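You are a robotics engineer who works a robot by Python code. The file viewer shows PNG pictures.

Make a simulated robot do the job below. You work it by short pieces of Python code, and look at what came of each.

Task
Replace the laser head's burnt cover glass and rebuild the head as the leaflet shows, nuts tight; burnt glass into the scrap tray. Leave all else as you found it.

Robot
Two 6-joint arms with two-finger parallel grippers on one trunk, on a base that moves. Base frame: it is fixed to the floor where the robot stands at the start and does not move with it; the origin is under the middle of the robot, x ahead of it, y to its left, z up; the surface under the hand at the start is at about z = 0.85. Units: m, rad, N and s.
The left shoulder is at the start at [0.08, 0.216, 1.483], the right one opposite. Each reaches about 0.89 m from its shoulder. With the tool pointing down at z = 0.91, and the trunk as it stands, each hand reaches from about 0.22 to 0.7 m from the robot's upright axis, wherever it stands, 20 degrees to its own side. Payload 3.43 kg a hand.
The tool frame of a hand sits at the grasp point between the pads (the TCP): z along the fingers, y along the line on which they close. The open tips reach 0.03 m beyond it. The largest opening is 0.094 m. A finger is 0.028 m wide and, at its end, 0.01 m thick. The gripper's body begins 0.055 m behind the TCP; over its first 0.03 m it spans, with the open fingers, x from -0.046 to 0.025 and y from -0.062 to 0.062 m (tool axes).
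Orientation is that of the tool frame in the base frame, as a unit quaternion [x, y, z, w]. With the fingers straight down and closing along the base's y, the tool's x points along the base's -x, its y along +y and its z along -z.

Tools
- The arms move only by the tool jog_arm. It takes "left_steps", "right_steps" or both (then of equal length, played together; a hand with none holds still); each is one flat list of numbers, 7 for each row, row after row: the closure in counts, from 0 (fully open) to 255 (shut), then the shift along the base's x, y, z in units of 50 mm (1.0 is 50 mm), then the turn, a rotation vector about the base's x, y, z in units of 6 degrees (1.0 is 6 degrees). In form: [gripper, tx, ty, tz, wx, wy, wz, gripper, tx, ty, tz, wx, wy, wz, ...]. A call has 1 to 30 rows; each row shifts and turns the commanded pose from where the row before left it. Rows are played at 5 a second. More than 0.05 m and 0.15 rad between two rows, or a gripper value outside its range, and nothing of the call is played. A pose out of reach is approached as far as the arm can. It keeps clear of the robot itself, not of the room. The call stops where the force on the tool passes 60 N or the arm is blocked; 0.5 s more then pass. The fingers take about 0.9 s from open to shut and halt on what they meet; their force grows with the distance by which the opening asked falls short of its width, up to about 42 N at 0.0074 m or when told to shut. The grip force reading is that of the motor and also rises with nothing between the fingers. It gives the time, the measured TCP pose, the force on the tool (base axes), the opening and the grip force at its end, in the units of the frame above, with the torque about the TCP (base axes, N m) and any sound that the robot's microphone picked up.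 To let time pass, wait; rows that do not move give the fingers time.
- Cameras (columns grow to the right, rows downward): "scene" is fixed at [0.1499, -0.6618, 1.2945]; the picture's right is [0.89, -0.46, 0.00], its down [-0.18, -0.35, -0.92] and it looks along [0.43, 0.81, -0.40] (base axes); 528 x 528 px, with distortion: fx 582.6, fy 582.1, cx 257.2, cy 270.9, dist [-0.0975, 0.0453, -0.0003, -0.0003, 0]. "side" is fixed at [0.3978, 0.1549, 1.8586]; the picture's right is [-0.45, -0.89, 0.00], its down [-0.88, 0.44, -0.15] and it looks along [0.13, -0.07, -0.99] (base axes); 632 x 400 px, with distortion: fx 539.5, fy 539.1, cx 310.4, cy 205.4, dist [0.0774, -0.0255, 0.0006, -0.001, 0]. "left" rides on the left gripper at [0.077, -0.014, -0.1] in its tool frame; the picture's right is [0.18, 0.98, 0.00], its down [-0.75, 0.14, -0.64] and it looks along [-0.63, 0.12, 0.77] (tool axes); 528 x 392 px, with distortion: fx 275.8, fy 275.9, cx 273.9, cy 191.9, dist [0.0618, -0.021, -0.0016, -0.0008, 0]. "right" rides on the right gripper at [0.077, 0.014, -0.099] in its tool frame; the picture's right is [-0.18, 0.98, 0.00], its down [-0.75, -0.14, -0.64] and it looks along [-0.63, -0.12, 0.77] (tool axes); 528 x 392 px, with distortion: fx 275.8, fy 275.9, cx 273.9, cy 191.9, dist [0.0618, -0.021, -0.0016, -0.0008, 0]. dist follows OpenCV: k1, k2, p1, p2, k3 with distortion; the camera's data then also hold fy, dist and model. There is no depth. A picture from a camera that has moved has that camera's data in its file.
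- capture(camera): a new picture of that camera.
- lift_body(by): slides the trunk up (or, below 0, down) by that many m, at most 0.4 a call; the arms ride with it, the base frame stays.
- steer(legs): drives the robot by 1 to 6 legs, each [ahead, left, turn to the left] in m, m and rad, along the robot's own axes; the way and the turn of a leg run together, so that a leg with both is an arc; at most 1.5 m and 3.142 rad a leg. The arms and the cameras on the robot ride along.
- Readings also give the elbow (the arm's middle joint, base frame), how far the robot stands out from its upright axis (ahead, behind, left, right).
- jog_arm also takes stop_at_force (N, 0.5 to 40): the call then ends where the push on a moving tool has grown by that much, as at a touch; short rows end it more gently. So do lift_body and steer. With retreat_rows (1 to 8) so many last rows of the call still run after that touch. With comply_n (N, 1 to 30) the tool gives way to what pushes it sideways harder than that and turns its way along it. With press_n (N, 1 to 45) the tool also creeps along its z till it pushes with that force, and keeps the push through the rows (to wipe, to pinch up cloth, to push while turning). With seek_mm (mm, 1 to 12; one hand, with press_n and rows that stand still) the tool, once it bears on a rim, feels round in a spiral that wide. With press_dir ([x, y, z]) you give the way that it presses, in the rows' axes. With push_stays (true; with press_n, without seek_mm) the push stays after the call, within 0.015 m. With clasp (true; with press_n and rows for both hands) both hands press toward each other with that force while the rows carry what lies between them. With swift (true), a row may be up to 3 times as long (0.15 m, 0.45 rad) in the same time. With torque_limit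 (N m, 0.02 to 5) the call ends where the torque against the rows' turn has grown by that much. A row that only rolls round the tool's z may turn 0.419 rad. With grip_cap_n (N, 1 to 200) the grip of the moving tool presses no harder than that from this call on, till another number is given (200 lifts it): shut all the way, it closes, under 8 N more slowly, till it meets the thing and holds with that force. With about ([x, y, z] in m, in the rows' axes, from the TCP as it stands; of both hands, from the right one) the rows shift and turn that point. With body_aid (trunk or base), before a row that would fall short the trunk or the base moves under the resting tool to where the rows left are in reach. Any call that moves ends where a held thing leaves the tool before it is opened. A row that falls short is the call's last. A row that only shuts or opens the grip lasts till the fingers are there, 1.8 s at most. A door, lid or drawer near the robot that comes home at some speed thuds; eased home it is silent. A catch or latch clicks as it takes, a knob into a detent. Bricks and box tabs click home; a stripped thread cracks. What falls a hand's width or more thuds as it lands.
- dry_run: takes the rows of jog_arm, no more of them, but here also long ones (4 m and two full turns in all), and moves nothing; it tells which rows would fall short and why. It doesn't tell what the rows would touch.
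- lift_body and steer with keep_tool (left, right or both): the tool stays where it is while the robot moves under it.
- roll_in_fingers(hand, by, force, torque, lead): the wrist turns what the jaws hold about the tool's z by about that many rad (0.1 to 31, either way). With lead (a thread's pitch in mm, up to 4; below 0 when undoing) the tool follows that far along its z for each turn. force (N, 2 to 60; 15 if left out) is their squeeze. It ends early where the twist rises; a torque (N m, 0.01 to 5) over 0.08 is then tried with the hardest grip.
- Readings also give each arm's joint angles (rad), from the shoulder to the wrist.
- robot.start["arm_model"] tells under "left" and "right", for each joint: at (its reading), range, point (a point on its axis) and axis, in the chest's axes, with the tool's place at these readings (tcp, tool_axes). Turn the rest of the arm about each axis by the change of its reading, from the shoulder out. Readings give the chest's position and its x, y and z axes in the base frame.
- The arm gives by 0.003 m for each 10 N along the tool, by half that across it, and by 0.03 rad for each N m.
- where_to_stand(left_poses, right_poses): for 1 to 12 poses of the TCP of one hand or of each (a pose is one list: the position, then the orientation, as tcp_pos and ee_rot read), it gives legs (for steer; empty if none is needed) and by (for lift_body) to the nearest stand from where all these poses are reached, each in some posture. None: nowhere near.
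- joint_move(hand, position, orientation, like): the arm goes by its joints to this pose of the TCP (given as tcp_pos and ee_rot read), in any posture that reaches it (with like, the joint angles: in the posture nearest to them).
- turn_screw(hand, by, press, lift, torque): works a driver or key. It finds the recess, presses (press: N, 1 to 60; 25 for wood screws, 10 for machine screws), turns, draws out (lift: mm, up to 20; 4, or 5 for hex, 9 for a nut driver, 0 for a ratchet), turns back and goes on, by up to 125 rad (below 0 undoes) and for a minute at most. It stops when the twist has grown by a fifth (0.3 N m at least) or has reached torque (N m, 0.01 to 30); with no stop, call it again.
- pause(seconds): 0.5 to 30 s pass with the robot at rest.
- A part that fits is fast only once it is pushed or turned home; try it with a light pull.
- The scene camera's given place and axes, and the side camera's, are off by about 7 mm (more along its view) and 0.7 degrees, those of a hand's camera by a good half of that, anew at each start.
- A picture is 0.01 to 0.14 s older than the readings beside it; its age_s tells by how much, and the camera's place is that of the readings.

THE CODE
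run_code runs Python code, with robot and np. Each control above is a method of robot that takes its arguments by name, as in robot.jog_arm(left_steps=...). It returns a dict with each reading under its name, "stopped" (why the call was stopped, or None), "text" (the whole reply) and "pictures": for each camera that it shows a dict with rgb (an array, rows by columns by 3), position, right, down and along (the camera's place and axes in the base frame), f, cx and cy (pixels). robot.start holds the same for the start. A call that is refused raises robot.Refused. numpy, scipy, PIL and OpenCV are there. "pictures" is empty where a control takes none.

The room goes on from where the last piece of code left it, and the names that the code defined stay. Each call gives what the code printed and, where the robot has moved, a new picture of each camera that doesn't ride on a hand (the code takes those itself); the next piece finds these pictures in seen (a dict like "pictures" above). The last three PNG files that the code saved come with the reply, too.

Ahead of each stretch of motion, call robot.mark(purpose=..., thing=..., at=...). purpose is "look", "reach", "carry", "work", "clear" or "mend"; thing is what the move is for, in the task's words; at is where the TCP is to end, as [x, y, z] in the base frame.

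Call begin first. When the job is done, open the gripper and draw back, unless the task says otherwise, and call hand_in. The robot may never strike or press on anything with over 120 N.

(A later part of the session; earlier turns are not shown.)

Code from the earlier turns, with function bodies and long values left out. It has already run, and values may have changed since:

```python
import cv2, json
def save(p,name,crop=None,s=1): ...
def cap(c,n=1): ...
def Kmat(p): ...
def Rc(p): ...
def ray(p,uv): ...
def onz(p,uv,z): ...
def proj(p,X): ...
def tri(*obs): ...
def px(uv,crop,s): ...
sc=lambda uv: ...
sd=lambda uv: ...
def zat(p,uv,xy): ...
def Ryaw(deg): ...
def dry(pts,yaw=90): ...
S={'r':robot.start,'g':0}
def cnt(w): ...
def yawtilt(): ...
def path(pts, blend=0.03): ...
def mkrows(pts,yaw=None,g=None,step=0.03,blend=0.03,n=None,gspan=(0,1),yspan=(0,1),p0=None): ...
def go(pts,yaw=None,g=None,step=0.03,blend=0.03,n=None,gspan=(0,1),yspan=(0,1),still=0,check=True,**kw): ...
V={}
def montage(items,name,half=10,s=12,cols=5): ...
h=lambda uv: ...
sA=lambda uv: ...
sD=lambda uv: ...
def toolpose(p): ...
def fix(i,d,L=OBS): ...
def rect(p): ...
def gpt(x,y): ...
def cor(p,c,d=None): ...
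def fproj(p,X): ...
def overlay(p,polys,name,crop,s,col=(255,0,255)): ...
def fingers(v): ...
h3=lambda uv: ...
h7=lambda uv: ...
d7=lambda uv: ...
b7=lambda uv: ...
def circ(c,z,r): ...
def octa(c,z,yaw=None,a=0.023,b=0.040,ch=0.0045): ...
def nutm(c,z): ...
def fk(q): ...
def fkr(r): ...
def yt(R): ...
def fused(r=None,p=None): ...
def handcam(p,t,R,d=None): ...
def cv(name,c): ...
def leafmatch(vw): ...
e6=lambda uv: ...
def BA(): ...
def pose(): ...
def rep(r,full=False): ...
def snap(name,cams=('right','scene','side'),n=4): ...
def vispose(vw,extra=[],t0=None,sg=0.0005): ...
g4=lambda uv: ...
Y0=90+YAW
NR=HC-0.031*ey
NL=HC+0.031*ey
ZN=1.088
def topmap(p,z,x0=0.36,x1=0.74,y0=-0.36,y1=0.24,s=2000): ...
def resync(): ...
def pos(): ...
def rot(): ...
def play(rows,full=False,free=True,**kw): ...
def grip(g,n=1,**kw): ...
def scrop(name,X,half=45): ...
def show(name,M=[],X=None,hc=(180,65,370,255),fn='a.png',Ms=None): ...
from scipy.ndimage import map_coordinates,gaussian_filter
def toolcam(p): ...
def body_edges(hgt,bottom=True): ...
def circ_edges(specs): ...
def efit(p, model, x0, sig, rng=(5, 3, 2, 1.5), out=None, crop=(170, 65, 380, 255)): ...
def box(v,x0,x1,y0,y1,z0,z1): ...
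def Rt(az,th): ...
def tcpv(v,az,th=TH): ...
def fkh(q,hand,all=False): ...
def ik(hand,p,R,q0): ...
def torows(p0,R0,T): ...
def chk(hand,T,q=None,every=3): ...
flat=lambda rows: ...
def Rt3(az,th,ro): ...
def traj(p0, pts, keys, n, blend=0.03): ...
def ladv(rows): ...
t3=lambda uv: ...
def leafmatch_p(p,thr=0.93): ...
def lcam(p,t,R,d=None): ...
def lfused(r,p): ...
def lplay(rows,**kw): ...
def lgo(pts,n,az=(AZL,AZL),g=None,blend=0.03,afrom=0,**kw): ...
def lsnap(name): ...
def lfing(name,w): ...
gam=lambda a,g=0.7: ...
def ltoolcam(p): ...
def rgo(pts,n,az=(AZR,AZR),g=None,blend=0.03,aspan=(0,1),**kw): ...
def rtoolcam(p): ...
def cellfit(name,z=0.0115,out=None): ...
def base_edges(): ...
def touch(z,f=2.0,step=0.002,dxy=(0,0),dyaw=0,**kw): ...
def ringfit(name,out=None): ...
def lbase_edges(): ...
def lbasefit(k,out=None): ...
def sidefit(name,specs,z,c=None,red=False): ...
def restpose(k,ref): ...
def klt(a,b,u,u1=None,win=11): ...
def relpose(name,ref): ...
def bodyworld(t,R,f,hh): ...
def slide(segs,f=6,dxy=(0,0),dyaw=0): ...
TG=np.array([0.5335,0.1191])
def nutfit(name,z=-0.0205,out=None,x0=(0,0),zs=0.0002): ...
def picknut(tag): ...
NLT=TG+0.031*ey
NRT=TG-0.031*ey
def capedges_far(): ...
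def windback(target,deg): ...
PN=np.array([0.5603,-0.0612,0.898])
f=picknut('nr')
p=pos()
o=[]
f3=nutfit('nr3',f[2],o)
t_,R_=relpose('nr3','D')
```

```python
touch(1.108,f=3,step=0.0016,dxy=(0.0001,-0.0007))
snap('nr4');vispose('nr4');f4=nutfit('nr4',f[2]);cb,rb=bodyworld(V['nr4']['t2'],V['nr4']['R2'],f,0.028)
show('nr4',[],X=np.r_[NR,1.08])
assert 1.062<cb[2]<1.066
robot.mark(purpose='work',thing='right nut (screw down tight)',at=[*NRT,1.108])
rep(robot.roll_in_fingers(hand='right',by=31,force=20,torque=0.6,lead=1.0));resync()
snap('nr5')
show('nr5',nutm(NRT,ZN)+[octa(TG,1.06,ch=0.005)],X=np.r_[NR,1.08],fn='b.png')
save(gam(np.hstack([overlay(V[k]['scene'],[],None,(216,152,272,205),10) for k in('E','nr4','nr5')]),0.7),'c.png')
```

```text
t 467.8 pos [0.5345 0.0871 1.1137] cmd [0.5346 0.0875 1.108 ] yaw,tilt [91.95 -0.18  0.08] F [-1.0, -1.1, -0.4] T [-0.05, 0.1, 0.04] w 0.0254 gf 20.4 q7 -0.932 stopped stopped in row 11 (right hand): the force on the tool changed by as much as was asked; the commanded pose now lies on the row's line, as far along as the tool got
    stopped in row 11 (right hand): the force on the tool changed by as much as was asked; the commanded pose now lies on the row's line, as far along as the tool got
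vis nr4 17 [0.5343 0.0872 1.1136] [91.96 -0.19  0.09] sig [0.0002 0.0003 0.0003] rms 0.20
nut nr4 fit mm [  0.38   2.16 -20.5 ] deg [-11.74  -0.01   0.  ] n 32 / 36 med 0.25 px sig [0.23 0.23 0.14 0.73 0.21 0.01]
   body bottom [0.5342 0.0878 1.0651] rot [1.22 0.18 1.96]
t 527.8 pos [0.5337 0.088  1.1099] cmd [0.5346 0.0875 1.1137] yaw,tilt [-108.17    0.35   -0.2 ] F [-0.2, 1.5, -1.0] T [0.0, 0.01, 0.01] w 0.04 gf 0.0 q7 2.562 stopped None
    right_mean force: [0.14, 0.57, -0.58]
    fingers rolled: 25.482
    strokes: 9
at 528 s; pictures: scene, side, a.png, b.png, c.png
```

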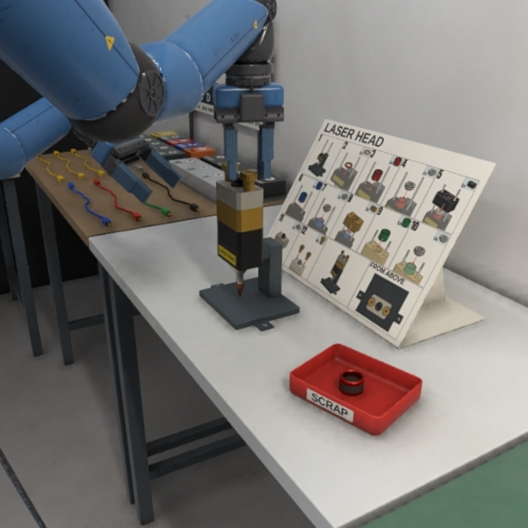

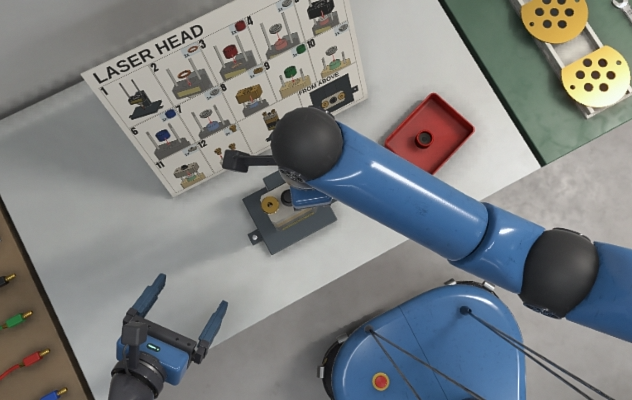

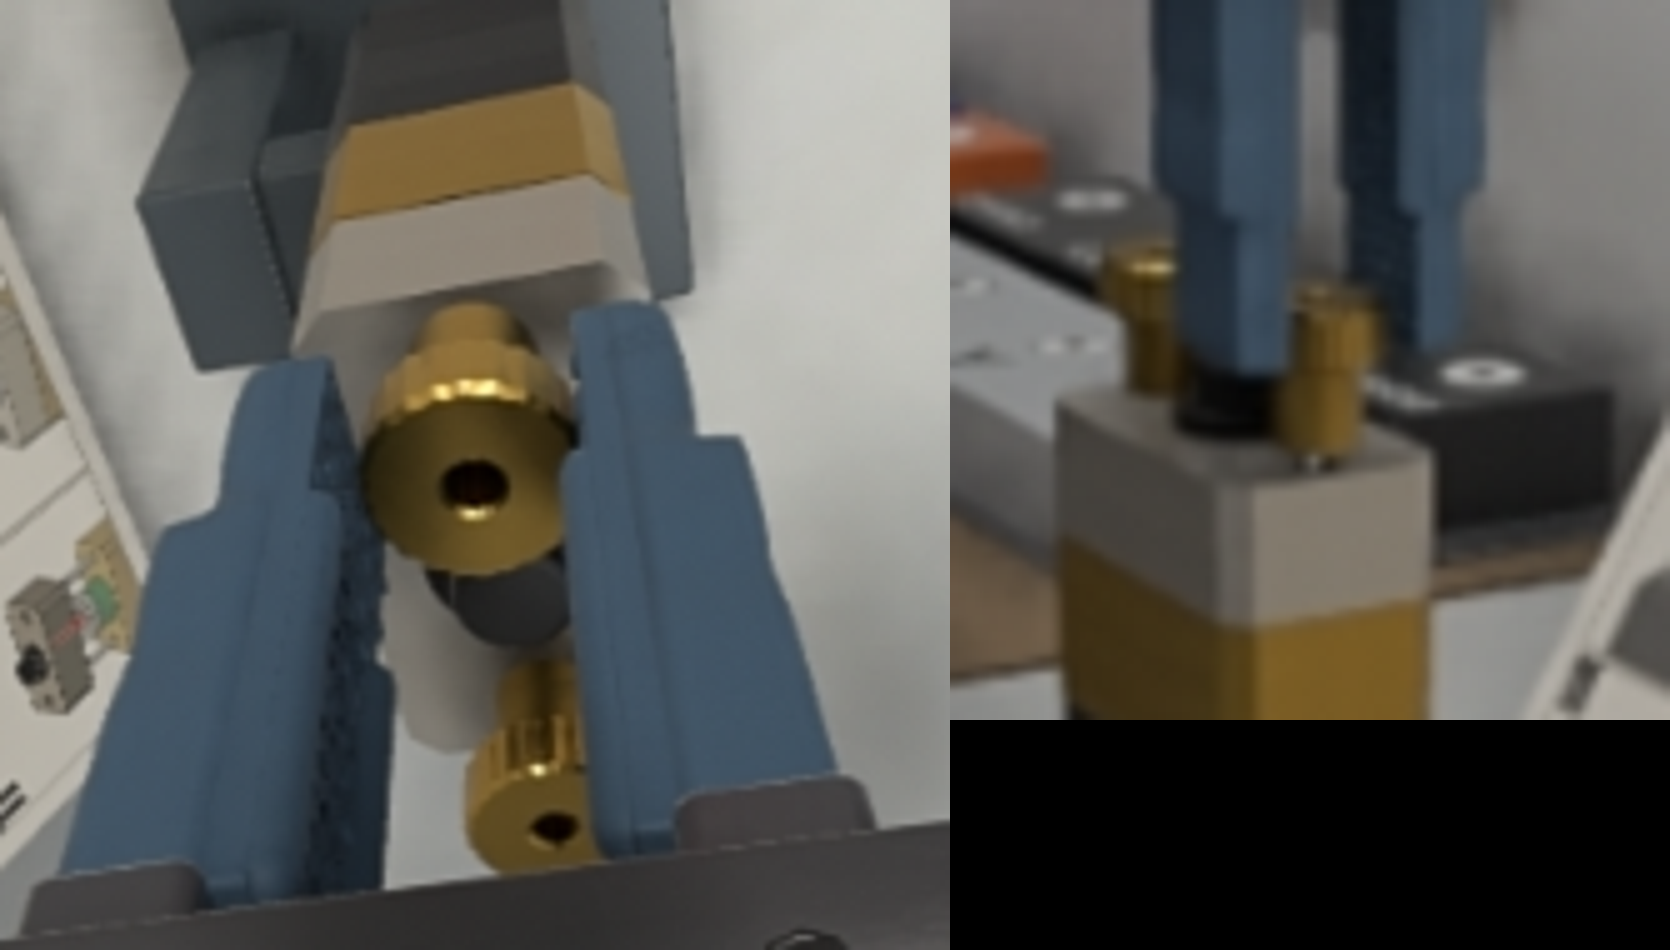

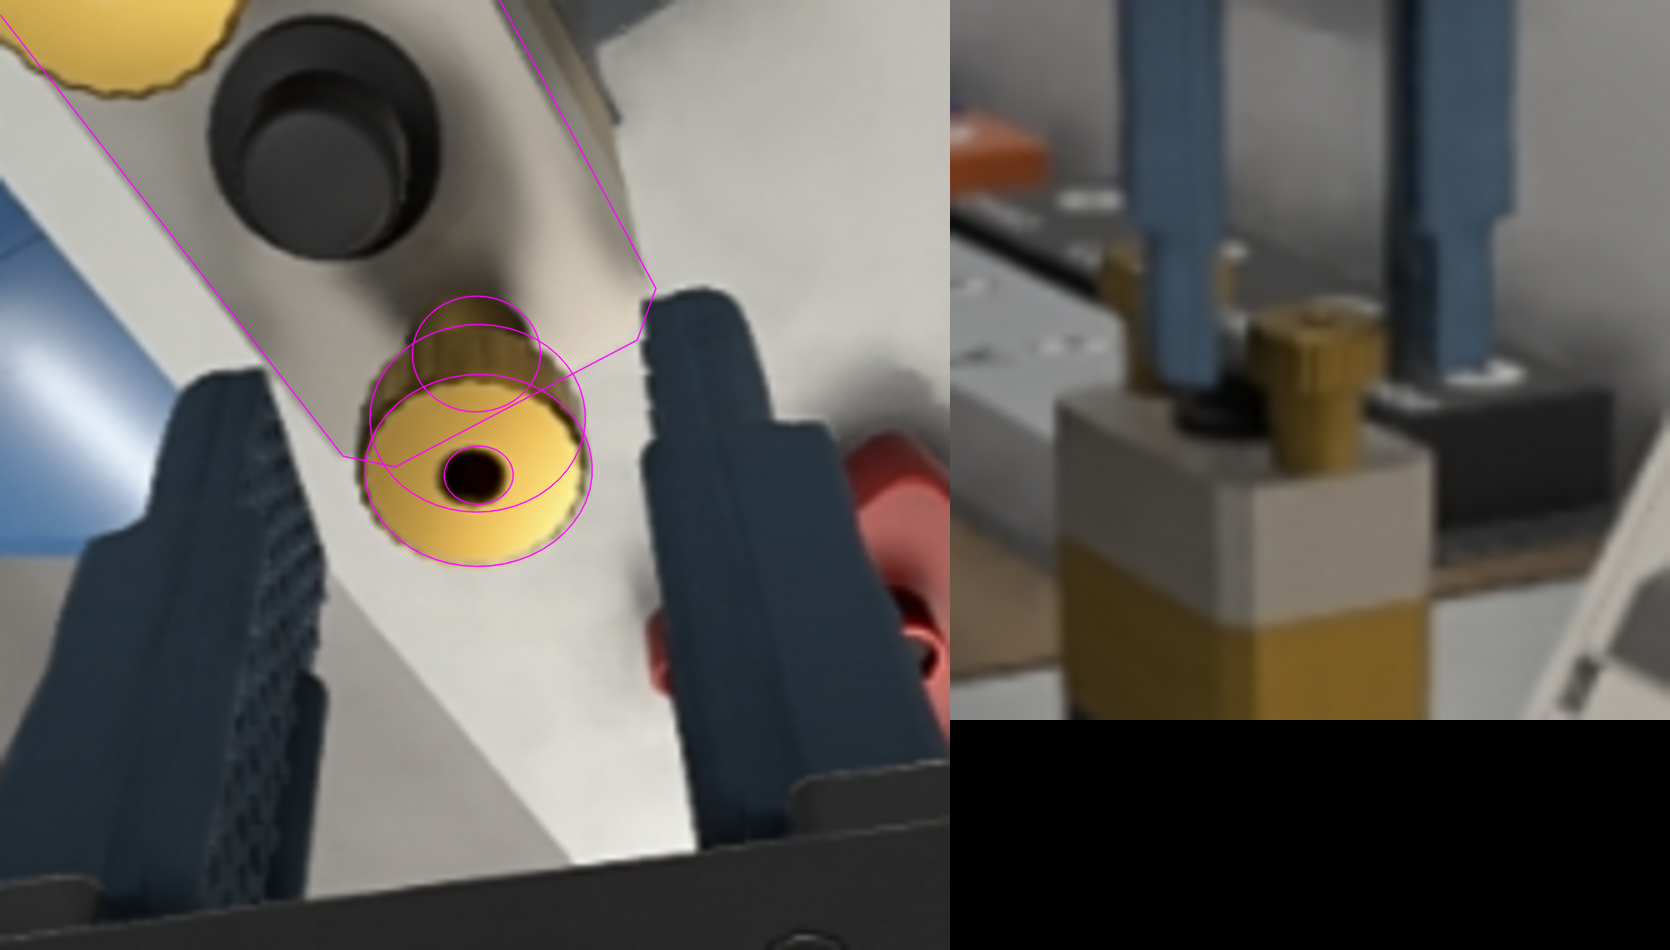

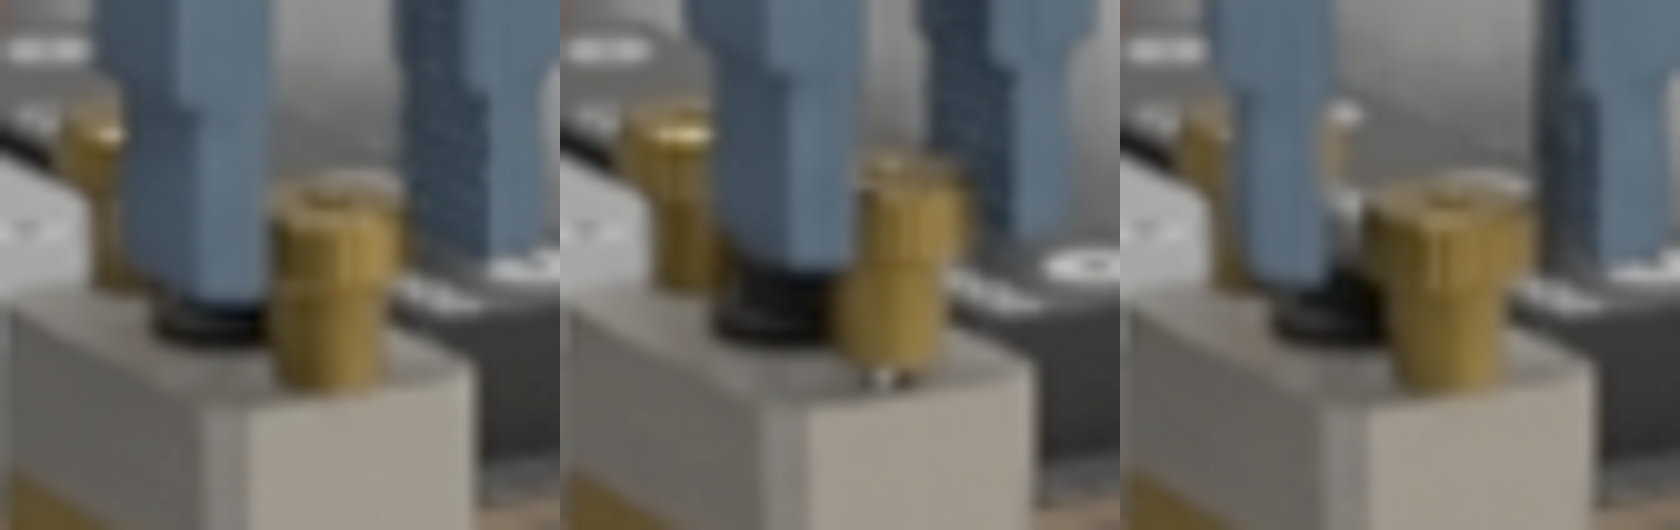

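```python
windback((*NRT,1.1078),200)
grip(255,grip_cap_n=32)
print('tz',S['r']['right_wrist_torque'])
play([[255,0,0,-0.00002/0.05,0,0,-1.0]]*28,free=False,torque_limit=0.15)
snap('nr6')
show('nr6',[],X=np.r_[NR,1.08])
```

```text
t 530.3 pos [0.5349 0.0888 1.1074] cmd [0.5345 0.0881 1.1078] yaw,tilt [91.84 -0.28  0.17] F [-0.4, -0.8, 0.6] T [-0.01, 0.01, 0.01] w 0.04 gf 0.0 q7 -0.927 stopped None
t 531.2 pos [0.5344 0.0881 1.108 ] cmd [0.5347 0.0885 1.1076] yaw,tilt [91.92 -0.04 -0.09] F [-0.1, 0.0, -0.4] T [-0.03, -0.09, -0.02] w 0.0249 gf 28.4 q7 -0.929 stopped None
    right_mean force: [-0.67, -0.03, -0.03]
tz [-0.03, -0.09, -0.02]
t 532.0 pos [0.5343 0.089  1.1072] cmd [0.5347 0.0885 1.107 ] yaw,tilt [88.31 -0.05 -0.03] F [-0.9, -0.7, -0.1] T [0.0, 0.07, -0.15] w 0.0249 gf 27.1 q7 -0.864 stopped stopped in row 2 (right hand): the torque grew by the amount asked; the commanded pose is now the measured one
    stopped in row 2 (right hand): the torque grew by the amount asked; the commanded pose is now the measured one
at 532 s; pictures: scene, side, a.png
```

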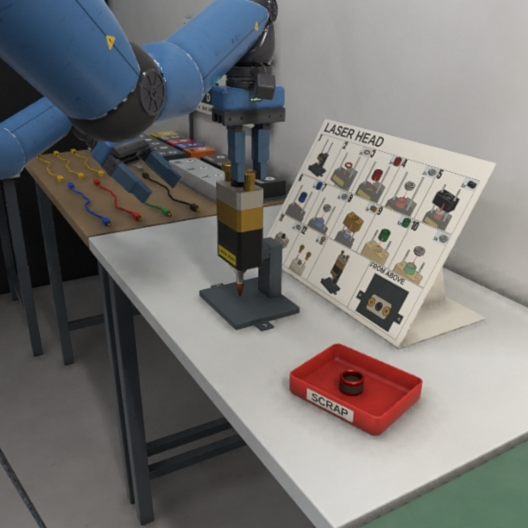

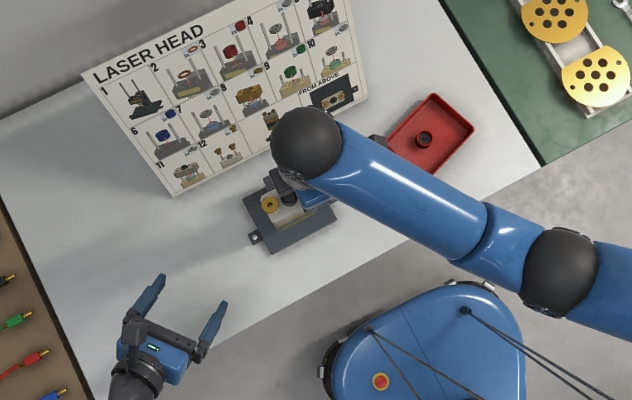

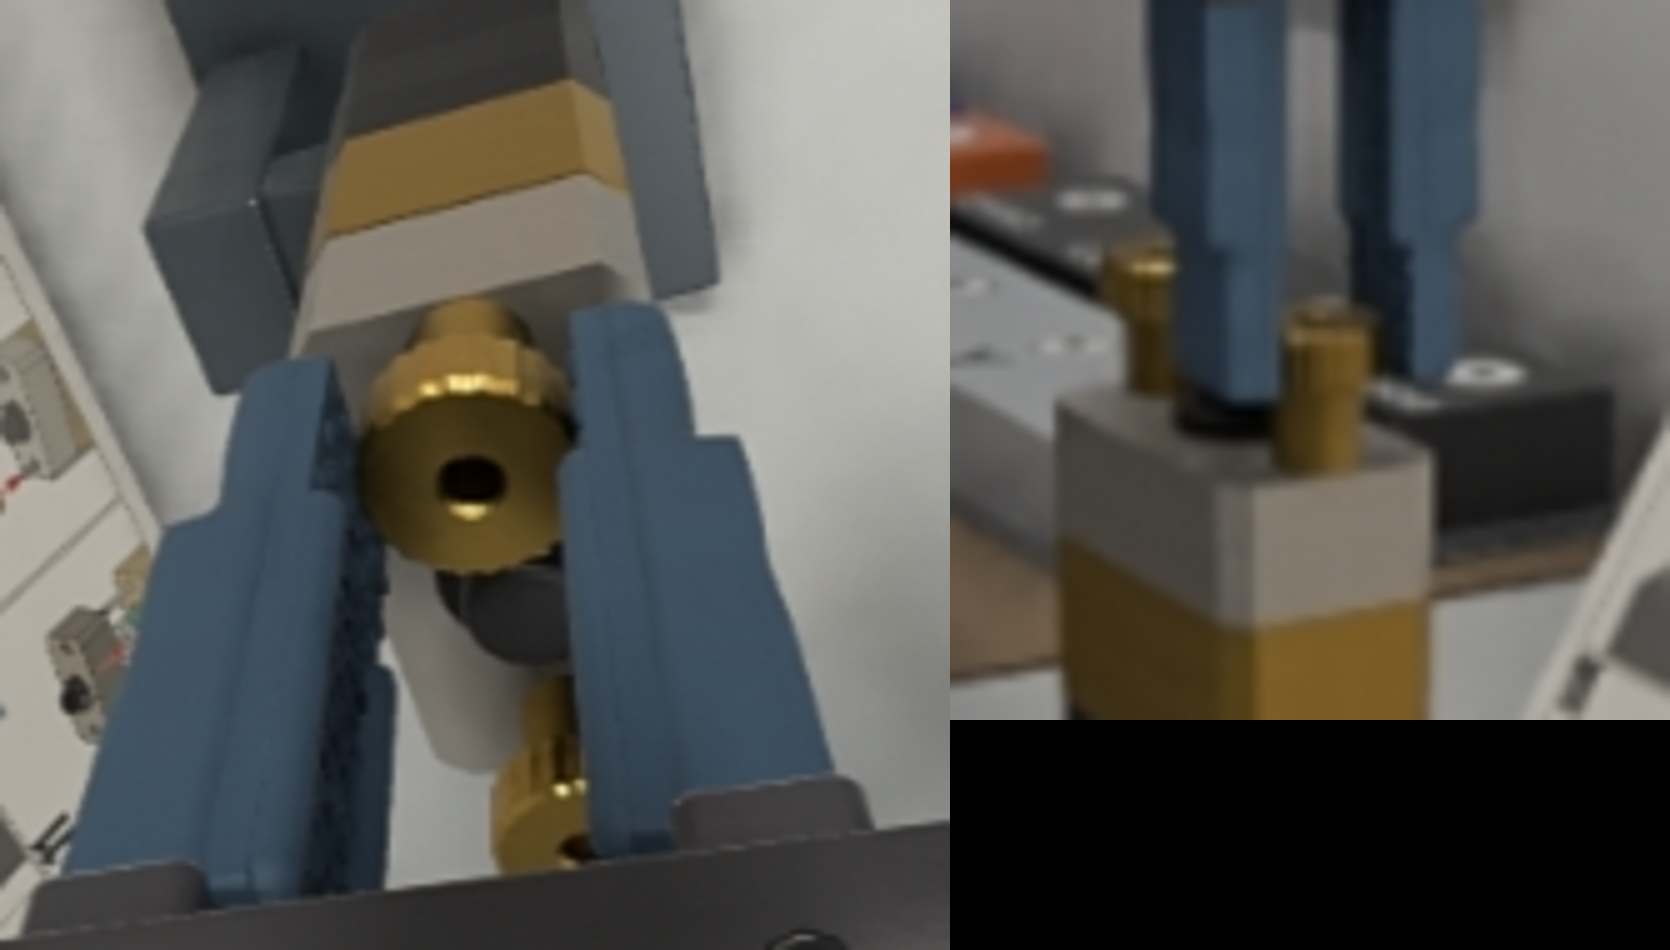

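```python
r=play([[255,0,0,0,0,0,-0.25]]*12,free=False,torque_limit=0.62)
snap('nr7')
save(np.hstack([overlay(V[k]['right'],[],None,(240,115,310,195),10) for k in('nr6','nr7')]),'a.png')
```

```text
t 534.7 pos [0.5339 0.0882 1.1078] cmd [0.5343 0.089  1.1072] yaw,tilt [71.09 -0.09 -0.11] F [0.0, 0.4, 0.4] T [0.01, -0.03, 0.33] w 0.0252 gf 28.9 q7 -0.565 stopped None
at 535 s; pictures: scene, side, a.png
```

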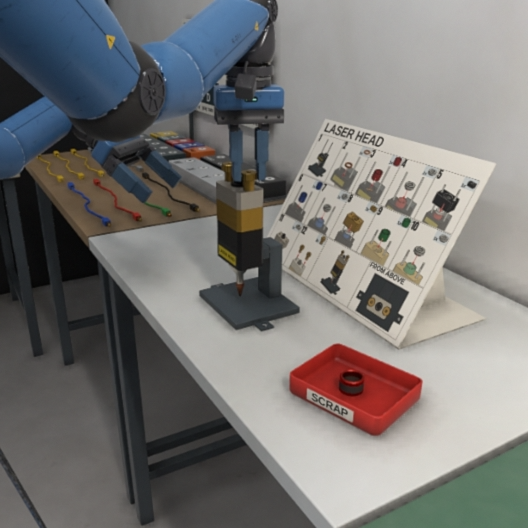

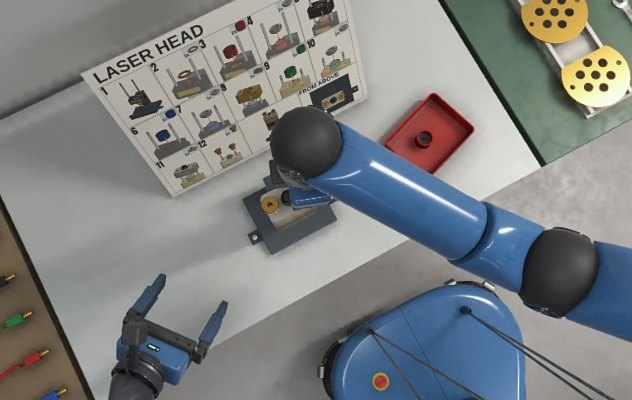

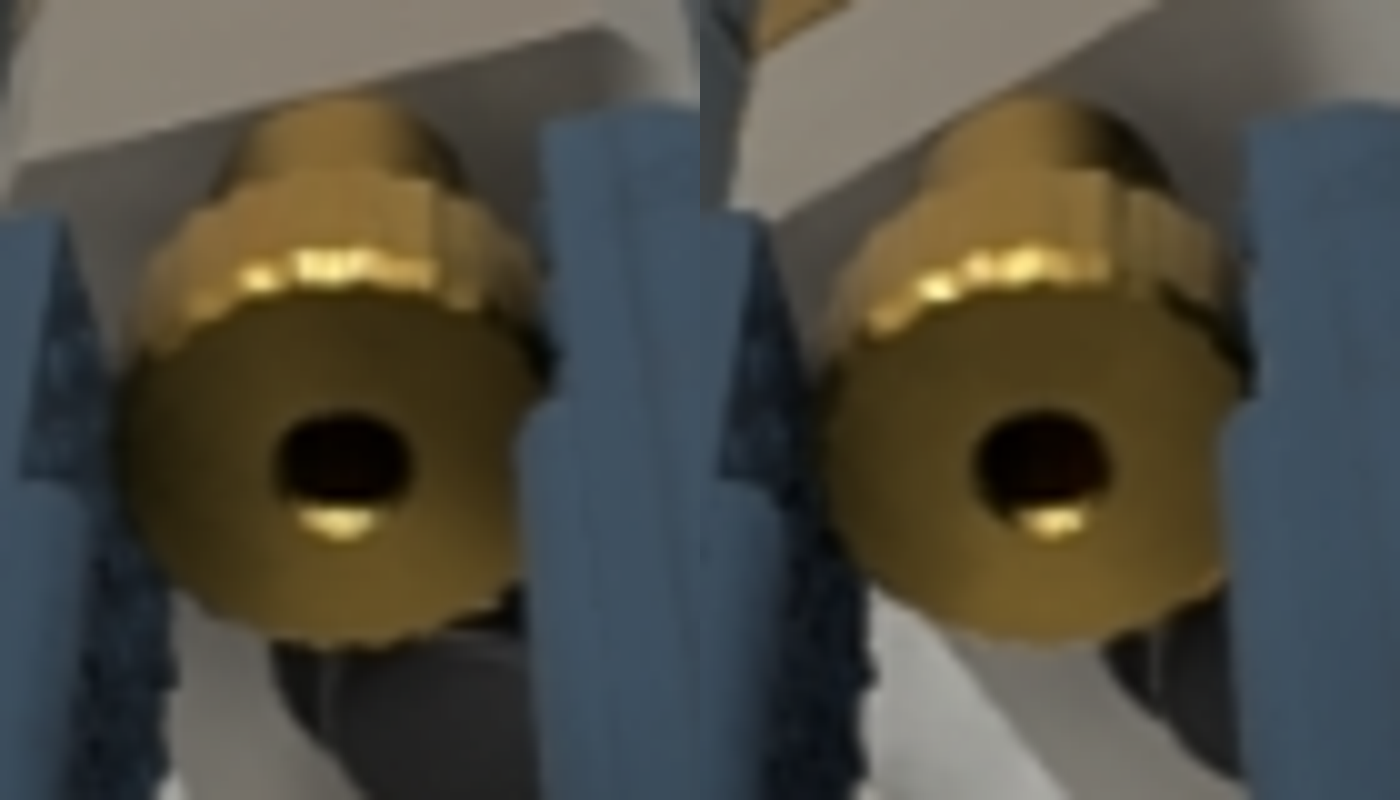

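```python
r=play([[255,0,0,0,0,0,-0.3]]*20,free=False,torque_limit=0.22)
snap('nr8')
save(np.hstack([overlay(V[k]['right'],[],None,(240,115,310,195),10) for k in('nr7','nr8')]),'a.png')
```

```text
t 539.1 pos [0.5345 0.0881 1.1074] cmd [0.5343 0.089  1.1072] yaw,tilt [34.93  0.27  0.01] F [1.7, -1.5, -0.2] T [-0.1, -0.03, 0.19] w 0.0246 gf 28.0 q7 0.066 stopped None
at 539 s; pictures: scene, side, a.png
```

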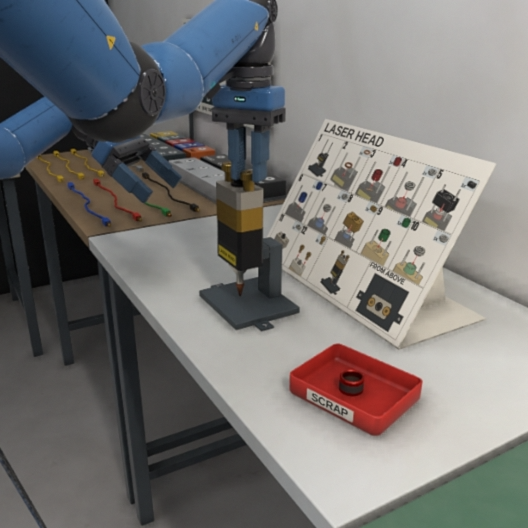

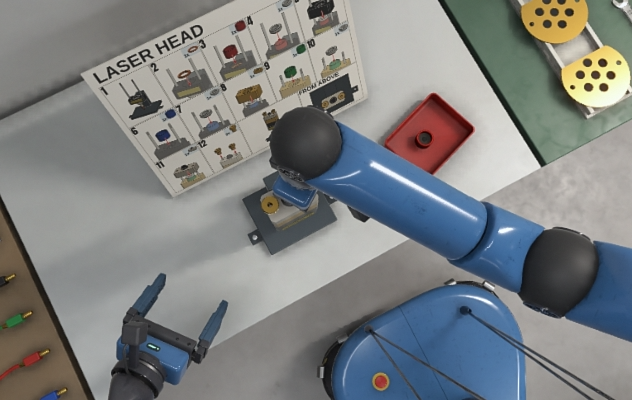

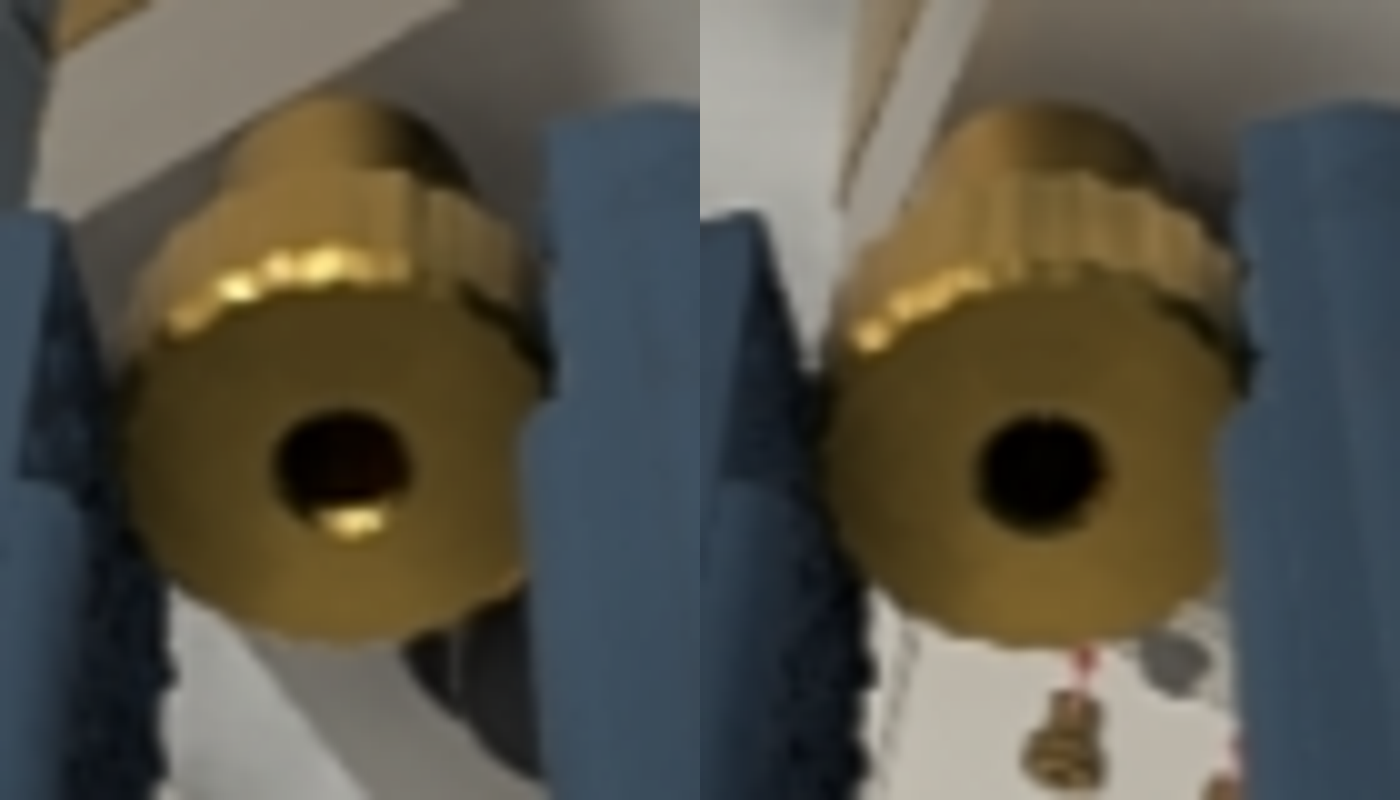

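```python
def polar(name,c0,rs=np.arange(0.0105,0.0137,0.0001)):
    p=cv(name,'right');v=V[name];a=np.radians(np.arange(0,360,0.5))
    yaw=yt(v['R'])[0]
    x=efit(p,circ_edges([(0.0123,-0.0003,yaw-60,yaw+50)]),[*c0,1.088,0,0,0],[.002,.002,1e-5,.01,.01,.01],rng=(2.5,2,1.5))
    X=np.stack([x[0]+rs[:,None]*np.cos(a),x[1]+rs[:,None]*np.sin(a),np.full((len(rs),len(a)),1.088)],-1)
    u=fproj(p,X.reshape(-1,3)).reshape(len(rs),len(a),2).astype(np.float32)
    return cv2.remap(p['rgb'],u[...,0],u[...,1],cv2.INTER_CUBIC),yaw
ims=[];a=np.arange(0,360,0.5)
for k in('nr5','nr6','nr7','nr8'):
    im,yaw=polar(k,NRT);ims.append(cv2.resize(im,(1440,128)))
    g=im.astype(float).mean(2)[12:24].mean(0);g=g-gaussian_filter(g,14,mode='wrap')
    for lab,cen in(('far',yaw),('near',yaw+180)):
        d=(a-cen+180)%360-180;w=np.cos(np.clip(d/60,-1,1)*np.pi/2)**2
        sp={N:np.sum(w*g*np.exp(-1j*N*np.radians(a)))/w.sum() for N in range(14,40)};N=max(sp,key=lambda n:abs(sp[n]))
        print(k,lab,'bestN',N,{n:(round(abs(sp[n]),1),round(np.degrees(np.angle(sp[n])))) for n in(20,24,28)})
save(np.vstack(ims),'a.png')
save(gam(np.hstack([overlay(V[k]['scene'],[],None,(234,160,264,198),14) for k in('E','nr5','nr6','nr7','nr8')]),0.7),'c.png')
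```

```text
fit mm [ 533.47   88.39 1088.  ] deg [-0. -0. -0.] n 23 / 23 med 0.20 px sig [0.16 0.14 0.01 0.01 0.01 0.01]
nr5 far bestN 22 {20: (np.float64(1.7), -59), 24: (np.float64(1.4), 19), 28: (np.float64(0.7), -65)}
nr5 near bestN 23 {20: (np.float64(2.7), -96), 24: (np.float64(3.4), -41), 28: (np.float64(1.2), 109)}
fit mm [ 534.33   87.87 1088.  ] deg [ 0. -0.  0.] n 22 / 22 med 0.20 px sig [0.15 0.09 0.01 0.01 0.01 0.01]
nr6 far bestN 23 {20: (np.float64(2.6), 58), 24: (np.float64(4.3), 56), 28: (np.float64(0.4), 69)}
nr6 near bestN 21 {20: (np.float64(8.5), -161), 24: (np.float64(6.6), -180), 28: (np.float64(6.7), 139)}
fit mm [ 533.61   87.45 1088.  ] deg [-0.  0. -0.] n 22 / 22 med 0.27 px sig [0.17 0.11 0.01 0.01 0.01 0.01]
nr7 far bestN 17 {20: (np.float64(3.7), 4), 24: (np.float64(2.0), 49), 28: (np.float64(0.4), 30)}
nr7 near bestN 20 {20: (np.float64(7.6), 85), 24: (np.float64(3.3), 86), 28: (np.float64(5.7), 60)}
fit mm [ 534.12   87.41 1088.  ] deg [ 0. -0. -0.] n 20 / 22 med 0.17 px sig [0.1  0.15 0.01 0.01 0.01 0.01]
nr8 far bestN 19 {20: (np.float64(6.2), -155), 24: (np.float64(2.6), 103), 28: (np.float64(1.1), -81)}
nr8 near bestN 35 {20: (np.float64(3.2), 6), 24: (np.float64(1.8), 104), 28: (np.float64(2.9), -133)}
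at 539 s; pictures: a.png
```

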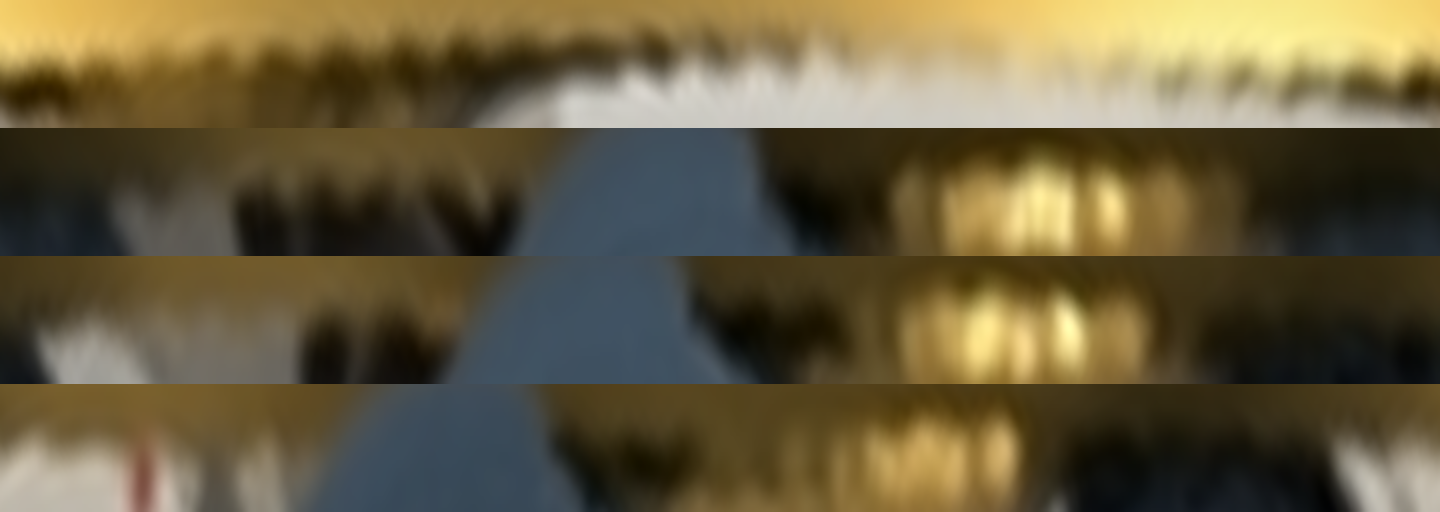

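```python
grip(255,grip_cap_n=200)
r=play([[255,0,0,0,0,0,-0.3]]*14,free=False,torque_limit=0.4)
snap('nr9')
save(np.hstack([overlay(V[k]['right'],[],None,(240,115,310,195),10) for k in('nr8','nr9')]),'a.png')
save(gam(np.hstack([overlay(V[k]['scene'],[],None,(236,160,262,198),10) for k in('E','nr5','nr6','nr7','nr8','nr9')]),0.7),'c.png')
```

```text
t 539.6 pos [0.5348 0.0884 1.1071] cmd [0.5343 0.089  1.1072] yaw,tilt [34.61  0.02 -0.03] F [2.6, -2.8, 1.2] T [0.2, 0.09, -0.04] w 0.0247 gf 41.7 q7 0.072 stopped None
    right_mean force: [2.27, -1.52, 1.19]
t 541.6 pos [0.5346 0.0884 1.1073] cmd [0.5343 0.089  1.1072] yaw,tilt [28.53  0.12 -0.13] F [1.3, -1.7, 2.3] T [-0.26, -0.12, -0.1] w 0.0247 gf 41.4 q7 0.178 stopped stopped in row 4 (right hand): the torque grew by the amount asked; the commanded pose is now the measured one
    stopped in row 4 (right hand): the torque grew by the amount asked; the commanded pose is now the measured one
at 542 s; pictures: scene, side, a.png, c.png
```

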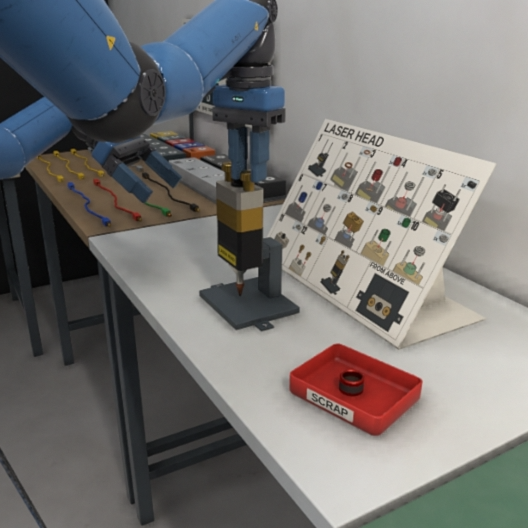

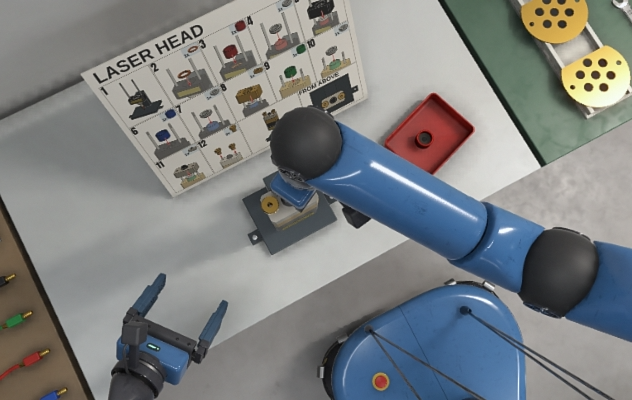

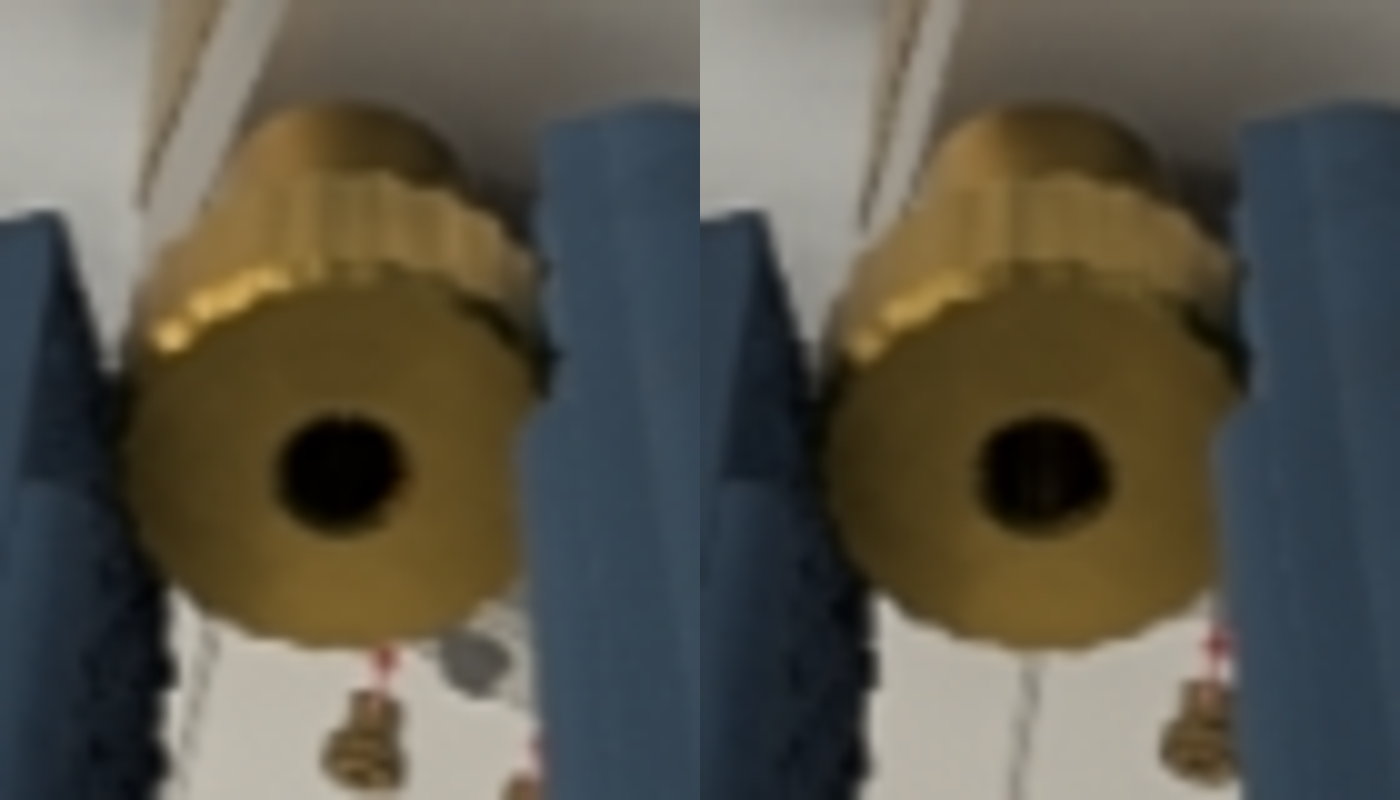

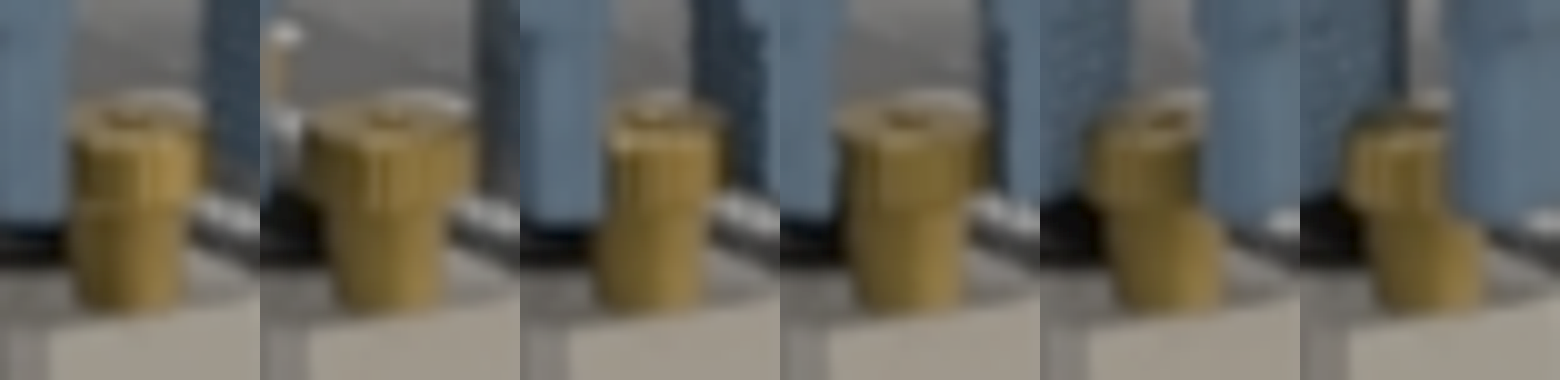

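```python
rep(robot.roll_in_fingers(hand='right',by=4,force=20,torque=0.6,lead=1.0));resync()
snap('nr10')
show('nr10',nutm(NRT,ZN),X=np.r_[NR,1.08])
save(gam(np.hstack([overlay(V[k]['scene'],[],None,(216,152,272,205),10) for k in('E','nr5','nr10')]),0.7),'c.png')
```

```text
t 558.1 pos [0.5349 0.0887 1.1065] cmd [0.5346 0.0884 1.1073] yaw,tilt [39.21  0.11 -0.05] F [-0.3, -0.3, -0.8] T [0.01, -0.01, 0.0] w 0.0397 gf 0.0 q7 -0.01 stopped it turns too hard, or the strokes slip, at about 0.50 N m
    right_mean force: [-0.06, 0.18, 0.21]
    fingers rolled: 2.723
    strokes: 4
    stopped: it turns too hard, or the strokes slip, at about 0.50 N m
at 558 s; pictures: scene, side, a.png, c.png
```

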